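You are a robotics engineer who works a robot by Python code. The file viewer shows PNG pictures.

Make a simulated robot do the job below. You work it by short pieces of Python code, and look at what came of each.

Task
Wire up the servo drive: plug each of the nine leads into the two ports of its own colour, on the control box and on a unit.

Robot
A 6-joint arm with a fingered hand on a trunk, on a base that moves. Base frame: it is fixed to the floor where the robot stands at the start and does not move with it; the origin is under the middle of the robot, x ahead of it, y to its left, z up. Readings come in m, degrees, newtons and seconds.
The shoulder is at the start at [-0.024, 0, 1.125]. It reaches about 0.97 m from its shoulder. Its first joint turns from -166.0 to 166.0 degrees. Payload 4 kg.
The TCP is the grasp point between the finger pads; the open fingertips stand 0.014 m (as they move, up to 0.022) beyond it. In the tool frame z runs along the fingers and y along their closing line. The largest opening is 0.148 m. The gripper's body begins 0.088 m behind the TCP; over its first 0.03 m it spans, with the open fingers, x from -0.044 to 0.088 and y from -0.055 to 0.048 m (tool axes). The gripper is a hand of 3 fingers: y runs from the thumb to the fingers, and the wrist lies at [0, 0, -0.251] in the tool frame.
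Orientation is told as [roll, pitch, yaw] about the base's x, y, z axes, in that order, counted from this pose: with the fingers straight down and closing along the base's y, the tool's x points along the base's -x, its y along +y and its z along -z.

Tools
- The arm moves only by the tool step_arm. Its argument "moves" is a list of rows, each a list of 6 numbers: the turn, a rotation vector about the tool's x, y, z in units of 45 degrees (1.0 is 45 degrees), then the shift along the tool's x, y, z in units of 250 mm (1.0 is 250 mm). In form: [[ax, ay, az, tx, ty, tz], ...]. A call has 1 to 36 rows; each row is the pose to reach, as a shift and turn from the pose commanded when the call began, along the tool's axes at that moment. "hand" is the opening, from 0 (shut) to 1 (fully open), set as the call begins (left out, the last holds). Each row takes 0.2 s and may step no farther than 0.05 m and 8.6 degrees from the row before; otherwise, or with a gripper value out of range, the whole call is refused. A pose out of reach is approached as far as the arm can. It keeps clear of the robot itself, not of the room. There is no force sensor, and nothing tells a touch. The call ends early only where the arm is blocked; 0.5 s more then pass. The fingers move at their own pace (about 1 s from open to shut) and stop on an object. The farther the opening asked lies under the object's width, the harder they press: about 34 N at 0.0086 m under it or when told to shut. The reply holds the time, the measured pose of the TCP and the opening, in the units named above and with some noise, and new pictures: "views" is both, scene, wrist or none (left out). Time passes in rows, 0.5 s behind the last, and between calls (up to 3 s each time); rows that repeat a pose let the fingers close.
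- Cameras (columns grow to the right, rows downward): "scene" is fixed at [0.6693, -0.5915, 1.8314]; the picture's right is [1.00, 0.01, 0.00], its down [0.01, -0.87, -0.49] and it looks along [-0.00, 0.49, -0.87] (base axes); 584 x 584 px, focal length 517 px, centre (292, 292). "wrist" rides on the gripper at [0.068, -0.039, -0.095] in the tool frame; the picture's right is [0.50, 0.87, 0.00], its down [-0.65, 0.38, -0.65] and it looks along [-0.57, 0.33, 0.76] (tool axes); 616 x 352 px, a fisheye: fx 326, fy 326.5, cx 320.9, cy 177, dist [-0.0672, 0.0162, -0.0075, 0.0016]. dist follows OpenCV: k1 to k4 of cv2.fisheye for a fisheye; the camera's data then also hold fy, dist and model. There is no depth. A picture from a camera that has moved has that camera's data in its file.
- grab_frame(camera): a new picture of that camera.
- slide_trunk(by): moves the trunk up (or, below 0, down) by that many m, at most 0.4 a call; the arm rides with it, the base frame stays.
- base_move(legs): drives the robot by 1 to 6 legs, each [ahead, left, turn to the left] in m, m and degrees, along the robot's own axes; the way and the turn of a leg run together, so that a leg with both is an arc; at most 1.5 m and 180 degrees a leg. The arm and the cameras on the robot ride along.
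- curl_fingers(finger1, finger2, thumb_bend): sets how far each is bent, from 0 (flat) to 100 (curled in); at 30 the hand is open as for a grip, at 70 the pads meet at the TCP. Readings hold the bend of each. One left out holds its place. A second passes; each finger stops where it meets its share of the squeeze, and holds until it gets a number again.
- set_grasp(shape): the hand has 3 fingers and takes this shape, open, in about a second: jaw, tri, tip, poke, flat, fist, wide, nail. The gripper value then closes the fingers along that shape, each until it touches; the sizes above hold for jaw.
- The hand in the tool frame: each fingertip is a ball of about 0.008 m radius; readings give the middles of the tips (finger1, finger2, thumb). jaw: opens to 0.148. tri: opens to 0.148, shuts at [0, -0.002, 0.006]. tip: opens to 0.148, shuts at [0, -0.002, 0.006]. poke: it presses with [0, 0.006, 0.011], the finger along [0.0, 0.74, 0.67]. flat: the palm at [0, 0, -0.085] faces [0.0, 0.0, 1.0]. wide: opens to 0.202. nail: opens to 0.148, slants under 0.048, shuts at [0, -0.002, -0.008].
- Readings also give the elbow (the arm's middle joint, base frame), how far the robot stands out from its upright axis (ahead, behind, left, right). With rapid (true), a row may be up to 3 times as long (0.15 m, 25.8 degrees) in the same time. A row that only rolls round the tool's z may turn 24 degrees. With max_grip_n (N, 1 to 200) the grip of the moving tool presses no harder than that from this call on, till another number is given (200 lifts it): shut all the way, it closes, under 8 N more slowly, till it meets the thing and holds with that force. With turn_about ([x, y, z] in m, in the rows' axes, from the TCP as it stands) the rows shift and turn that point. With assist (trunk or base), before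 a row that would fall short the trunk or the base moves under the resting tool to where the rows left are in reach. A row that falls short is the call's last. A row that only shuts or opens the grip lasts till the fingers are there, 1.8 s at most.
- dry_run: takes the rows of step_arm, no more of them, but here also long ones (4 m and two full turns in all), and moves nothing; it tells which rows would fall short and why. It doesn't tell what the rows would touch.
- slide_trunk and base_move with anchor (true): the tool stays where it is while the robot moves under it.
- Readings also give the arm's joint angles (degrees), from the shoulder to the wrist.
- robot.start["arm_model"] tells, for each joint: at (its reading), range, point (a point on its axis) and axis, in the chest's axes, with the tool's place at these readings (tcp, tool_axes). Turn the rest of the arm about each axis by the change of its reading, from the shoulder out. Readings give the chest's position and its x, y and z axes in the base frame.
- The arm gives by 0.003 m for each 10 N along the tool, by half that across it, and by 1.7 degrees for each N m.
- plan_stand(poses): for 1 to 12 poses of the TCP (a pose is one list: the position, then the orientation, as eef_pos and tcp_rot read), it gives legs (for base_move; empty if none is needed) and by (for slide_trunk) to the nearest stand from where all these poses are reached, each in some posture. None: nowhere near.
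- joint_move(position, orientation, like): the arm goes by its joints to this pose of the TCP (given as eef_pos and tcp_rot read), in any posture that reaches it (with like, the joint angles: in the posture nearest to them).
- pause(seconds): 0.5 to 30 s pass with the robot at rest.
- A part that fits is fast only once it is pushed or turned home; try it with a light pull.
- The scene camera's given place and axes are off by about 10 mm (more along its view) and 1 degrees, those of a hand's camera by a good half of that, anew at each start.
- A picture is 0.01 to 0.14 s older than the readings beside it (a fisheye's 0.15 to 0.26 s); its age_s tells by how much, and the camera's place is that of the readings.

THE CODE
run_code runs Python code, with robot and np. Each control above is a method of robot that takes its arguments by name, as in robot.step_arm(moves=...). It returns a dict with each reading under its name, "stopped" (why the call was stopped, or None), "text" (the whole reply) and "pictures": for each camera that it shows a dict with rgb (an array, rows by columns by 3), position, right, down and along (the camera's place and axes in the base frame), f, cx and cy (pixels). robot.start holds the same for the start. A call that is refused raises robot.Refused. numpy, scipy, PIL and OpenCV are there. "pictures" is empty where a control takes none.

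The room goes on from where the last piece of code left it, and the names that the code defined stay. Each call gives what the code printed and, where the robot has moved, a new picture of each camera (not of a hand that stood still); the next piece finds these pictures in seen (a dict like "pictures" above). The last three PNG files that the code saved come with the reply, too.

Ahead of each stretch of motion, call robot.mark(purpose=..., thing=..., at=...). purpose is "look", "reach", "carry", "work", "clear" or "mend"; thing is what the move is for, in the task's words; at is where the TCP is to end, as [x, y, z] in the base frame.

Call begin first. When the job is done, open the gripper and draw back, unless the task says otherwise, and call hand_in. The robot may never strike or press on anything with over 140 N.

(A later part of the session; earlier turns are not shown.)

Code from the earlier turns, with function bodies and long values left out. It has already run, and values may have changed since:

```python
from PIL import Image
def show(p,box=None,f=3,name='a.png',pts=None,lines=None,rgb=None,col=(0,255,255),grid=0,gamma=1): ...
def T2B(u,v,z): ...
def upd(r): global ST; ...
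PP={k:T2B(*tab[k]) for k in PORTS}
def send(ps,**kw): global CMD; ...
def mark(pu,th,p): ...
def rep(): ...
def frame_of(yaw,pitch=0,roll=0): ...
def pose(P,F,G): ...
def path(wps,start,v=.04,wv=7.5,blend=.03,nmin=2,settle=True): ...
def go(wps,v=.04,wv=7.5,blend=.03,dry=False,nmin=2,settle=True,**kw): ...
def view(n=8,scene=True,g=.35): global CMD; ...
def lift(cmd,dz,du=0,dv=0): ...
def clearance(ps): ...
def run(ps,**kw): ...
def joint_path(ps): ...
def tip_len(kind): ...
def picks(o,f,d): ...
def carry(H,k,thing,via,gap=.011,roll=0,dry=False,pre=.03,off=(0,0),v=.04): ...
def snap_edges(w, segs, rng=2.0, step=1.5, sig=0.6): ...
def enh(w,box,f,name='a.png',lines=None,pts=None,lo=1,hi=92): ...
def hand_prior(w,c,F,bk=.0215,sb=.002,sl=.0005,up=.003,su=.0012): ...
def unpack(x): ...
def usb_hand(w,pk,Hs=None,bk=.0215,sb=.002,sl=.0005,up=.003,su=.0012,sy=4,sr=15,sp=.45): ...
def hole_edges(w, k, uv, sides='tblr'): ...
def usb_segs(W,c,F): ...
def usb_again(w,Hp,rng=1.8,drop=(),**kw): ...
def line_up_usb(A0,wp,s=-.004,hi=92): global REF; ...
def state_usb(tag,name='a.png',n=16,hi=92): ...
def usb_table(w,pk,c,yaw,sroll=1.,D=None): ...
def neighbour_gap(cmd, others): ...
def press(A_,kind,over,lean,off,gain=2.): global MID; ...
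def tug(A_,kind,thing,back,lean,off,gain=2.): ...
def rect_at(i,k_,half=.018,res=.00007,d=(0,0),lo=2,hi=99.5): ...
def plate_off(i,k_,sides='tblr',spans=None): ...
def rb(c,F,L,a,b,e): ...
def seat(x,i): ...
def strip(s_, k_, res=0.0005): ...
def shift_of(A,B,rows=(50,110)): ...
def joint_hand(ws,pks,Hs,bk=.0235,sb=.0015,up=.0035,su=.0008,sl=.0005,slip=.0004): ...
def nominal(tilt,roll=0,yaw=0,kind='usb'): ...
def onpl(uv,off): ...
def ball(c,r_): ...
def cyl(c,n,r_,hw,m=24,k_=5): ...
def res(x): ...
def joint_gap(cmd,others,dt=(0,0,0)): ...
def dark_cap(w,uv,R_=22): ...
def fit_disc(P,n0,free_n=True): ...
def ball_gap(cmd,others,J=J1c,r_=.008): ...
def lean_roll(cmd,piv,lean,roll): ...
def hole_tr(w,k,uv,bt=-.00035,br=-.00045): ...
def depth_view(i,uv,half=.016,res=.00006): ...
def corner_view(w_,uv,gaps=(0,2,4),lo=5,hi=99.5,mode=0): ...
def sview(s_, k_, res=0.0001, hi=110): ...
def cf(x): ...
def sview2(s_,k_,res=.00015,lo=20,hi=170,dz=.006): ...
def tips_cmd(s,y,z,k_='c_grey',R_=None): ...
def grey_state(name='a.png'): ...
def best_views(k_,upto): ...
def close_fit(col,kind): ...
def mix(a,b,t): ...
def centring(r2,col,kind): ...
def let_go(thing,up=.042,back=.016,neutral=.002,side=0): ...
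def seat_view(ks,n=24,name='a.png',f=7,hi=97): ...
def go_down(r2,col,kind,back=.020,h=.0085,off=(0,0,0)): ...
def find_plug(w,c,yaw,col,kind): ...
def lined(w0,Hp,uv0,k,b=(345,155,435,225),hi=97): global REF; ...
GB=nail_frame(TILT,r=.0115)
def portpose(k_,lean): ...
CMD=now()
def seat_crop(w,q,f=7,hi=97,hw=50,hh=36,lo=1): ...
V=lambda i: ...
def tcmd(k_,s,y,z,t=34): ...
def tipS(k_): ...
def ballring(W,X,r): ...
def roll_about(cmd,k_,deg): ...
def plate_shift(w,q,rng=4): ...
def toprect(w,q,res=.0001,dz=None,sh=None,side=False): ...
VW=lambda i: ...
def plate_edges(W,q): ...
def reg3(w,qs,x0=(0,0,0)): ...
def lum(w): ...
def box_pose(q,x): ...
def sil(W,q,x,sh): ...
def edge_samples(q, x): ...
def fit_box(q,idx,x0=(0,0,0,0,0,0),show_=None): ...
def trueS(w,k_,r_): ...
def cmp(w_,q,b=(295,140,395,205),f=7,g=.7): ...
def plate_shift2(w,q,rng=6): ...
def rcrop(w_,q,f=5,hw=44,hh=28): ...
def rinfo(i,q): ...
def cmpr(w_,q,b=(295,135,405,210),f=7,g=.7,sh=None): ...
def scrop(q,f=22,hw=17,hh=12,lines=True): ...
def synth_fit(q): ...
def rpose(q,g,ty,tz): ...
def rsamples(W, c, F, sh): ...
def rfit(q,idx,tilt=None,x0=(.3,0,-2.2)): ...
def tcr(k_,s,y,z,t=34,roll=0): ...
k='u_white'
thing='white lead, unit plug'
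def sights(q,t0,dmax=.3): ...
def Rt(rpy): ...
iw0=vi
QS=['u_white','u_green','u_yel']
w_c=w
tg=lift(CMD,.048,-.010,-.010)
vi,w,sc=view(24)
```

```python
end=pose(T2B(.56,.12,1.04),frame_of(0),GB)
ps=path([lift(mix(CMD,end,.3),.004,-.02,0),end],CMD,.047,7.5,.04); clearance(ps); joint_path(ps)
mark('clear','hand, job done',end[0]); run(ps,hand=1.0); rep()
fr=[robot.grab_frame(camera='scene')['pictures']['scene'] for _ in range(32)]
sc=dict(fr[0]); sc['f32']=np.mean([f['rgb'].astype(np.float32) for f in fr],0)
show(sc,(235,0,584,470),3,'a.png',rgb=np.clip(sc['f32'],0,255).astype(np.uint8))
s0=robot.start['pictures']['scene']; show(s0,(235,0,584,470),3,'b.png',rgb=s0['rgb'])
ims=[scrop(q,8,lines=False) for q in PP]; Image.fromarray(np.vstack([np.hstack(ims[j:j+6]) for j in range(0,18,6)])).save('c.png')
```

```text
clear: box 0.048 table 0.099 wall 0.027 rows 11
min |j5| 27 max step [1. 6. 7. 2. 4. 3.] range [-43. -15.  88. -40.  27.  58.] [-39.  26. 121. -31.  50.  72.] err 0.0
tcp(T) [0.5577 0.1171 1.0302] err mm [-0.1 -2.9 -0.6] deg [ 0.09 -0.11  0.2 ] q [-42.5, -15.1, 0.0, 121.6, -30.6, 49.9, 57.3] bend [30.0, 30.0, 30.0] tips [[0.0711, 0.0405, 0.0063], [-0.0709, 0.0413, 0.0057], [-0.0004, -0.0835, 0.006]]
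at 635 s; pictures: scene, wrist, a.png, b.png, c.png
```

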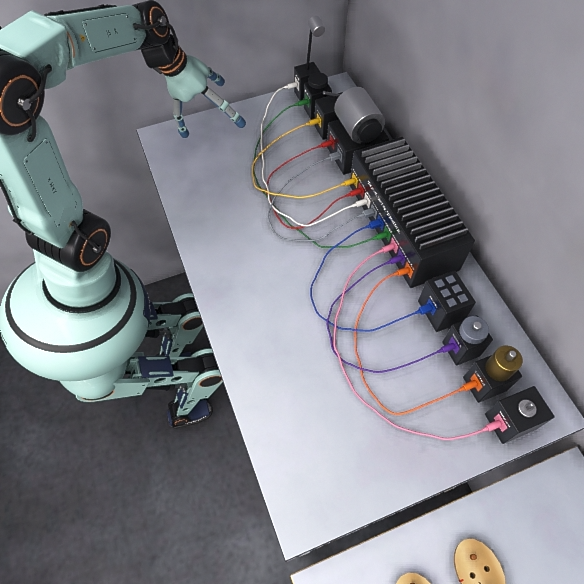

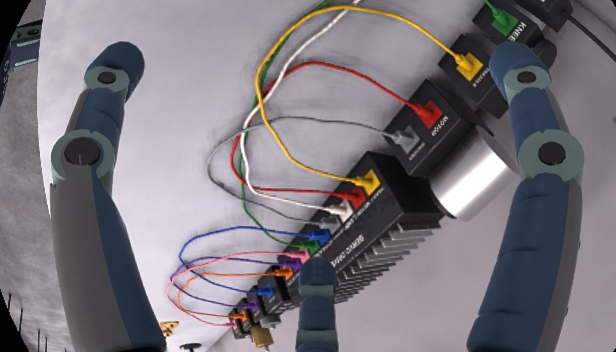

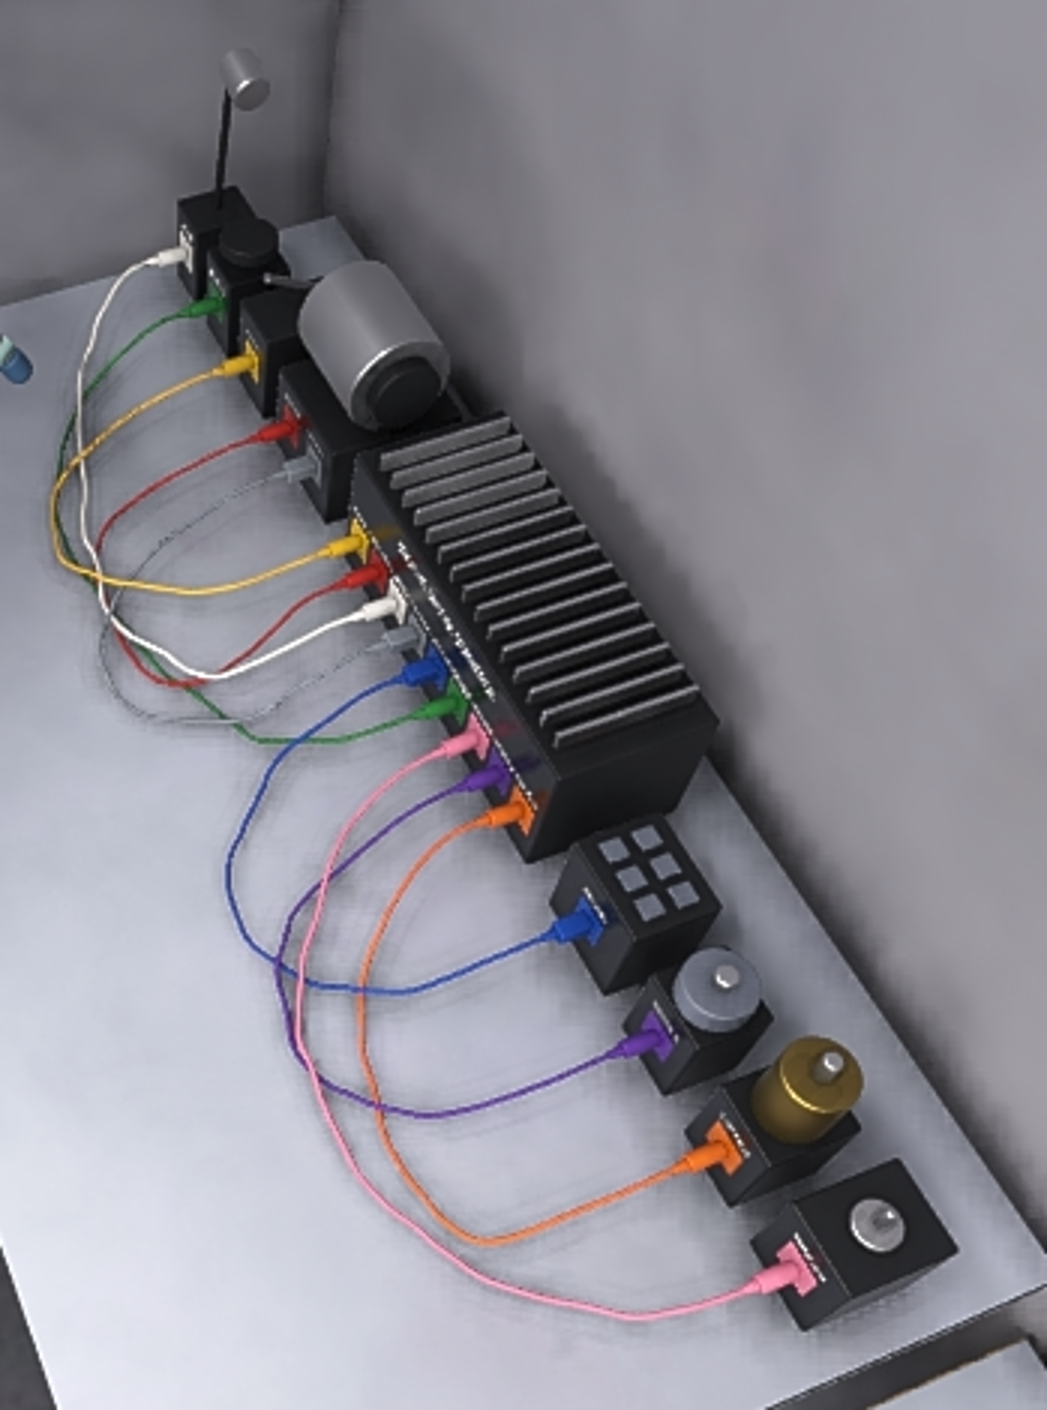

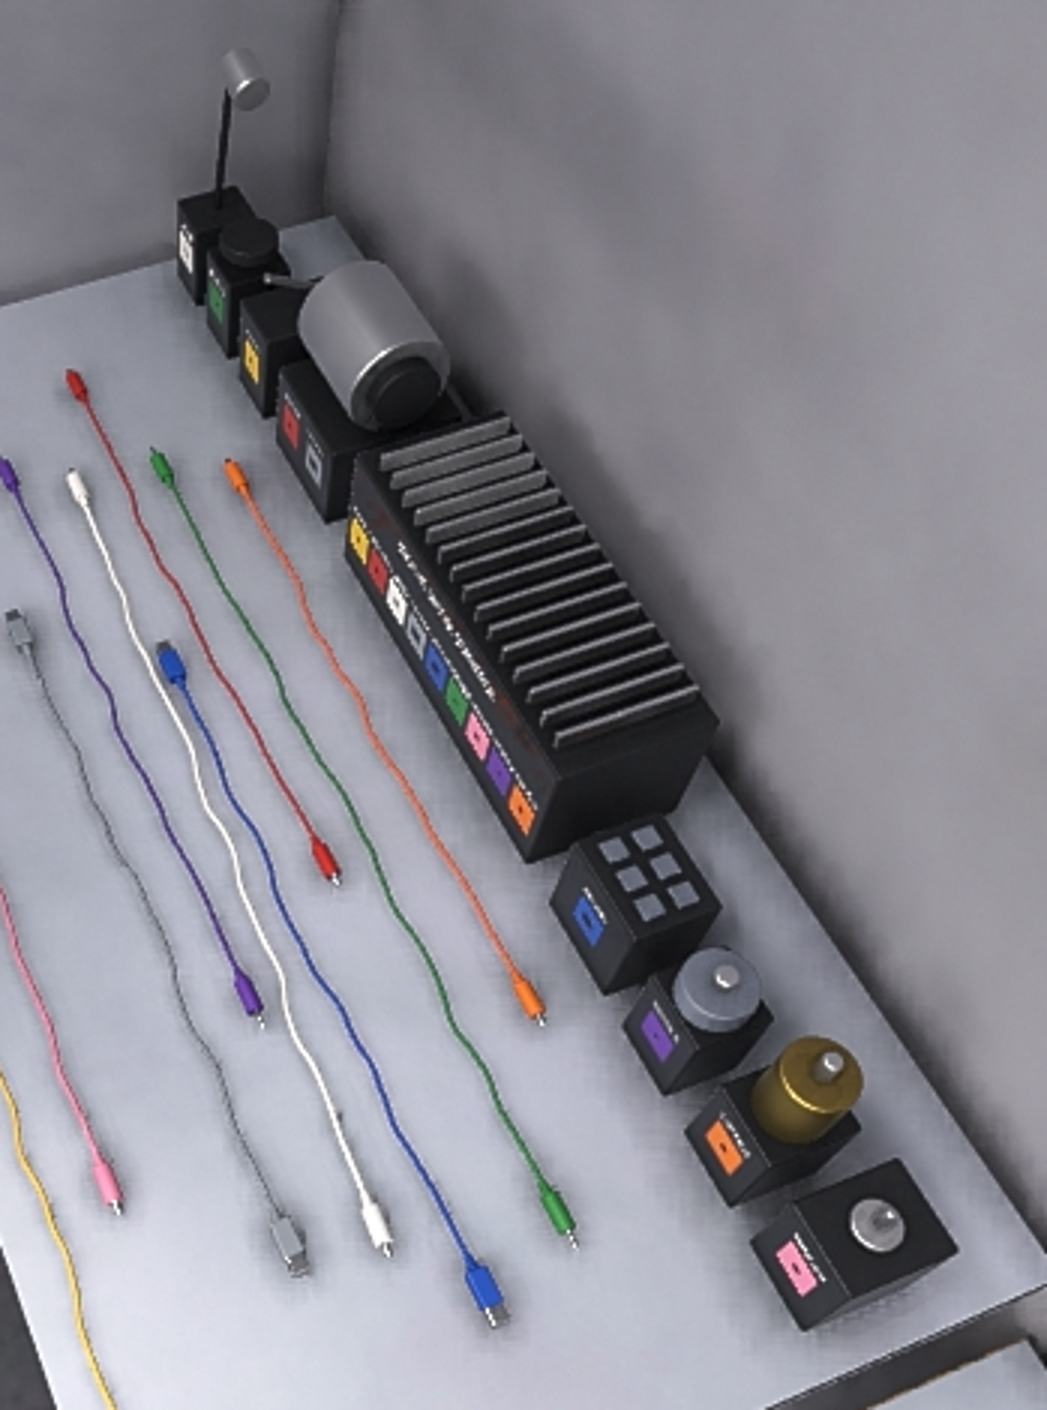

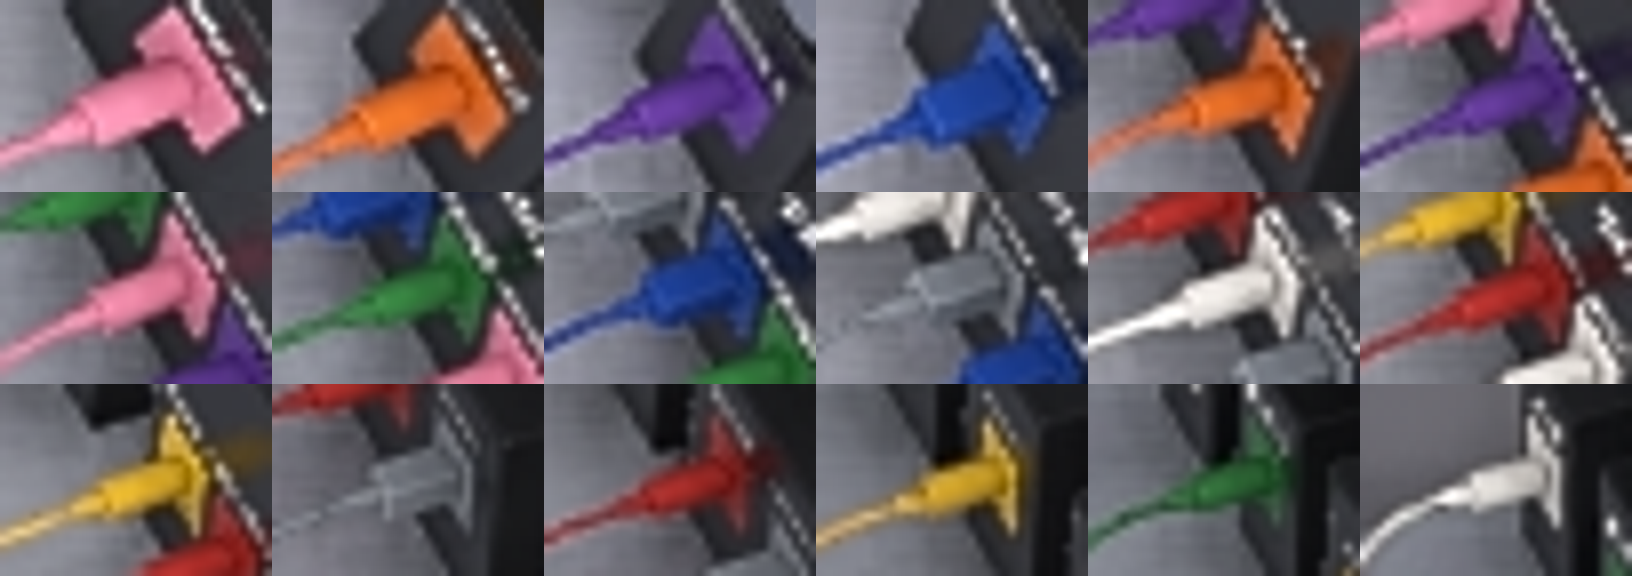

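Request:
hand_in()

```text
Handed in.
```

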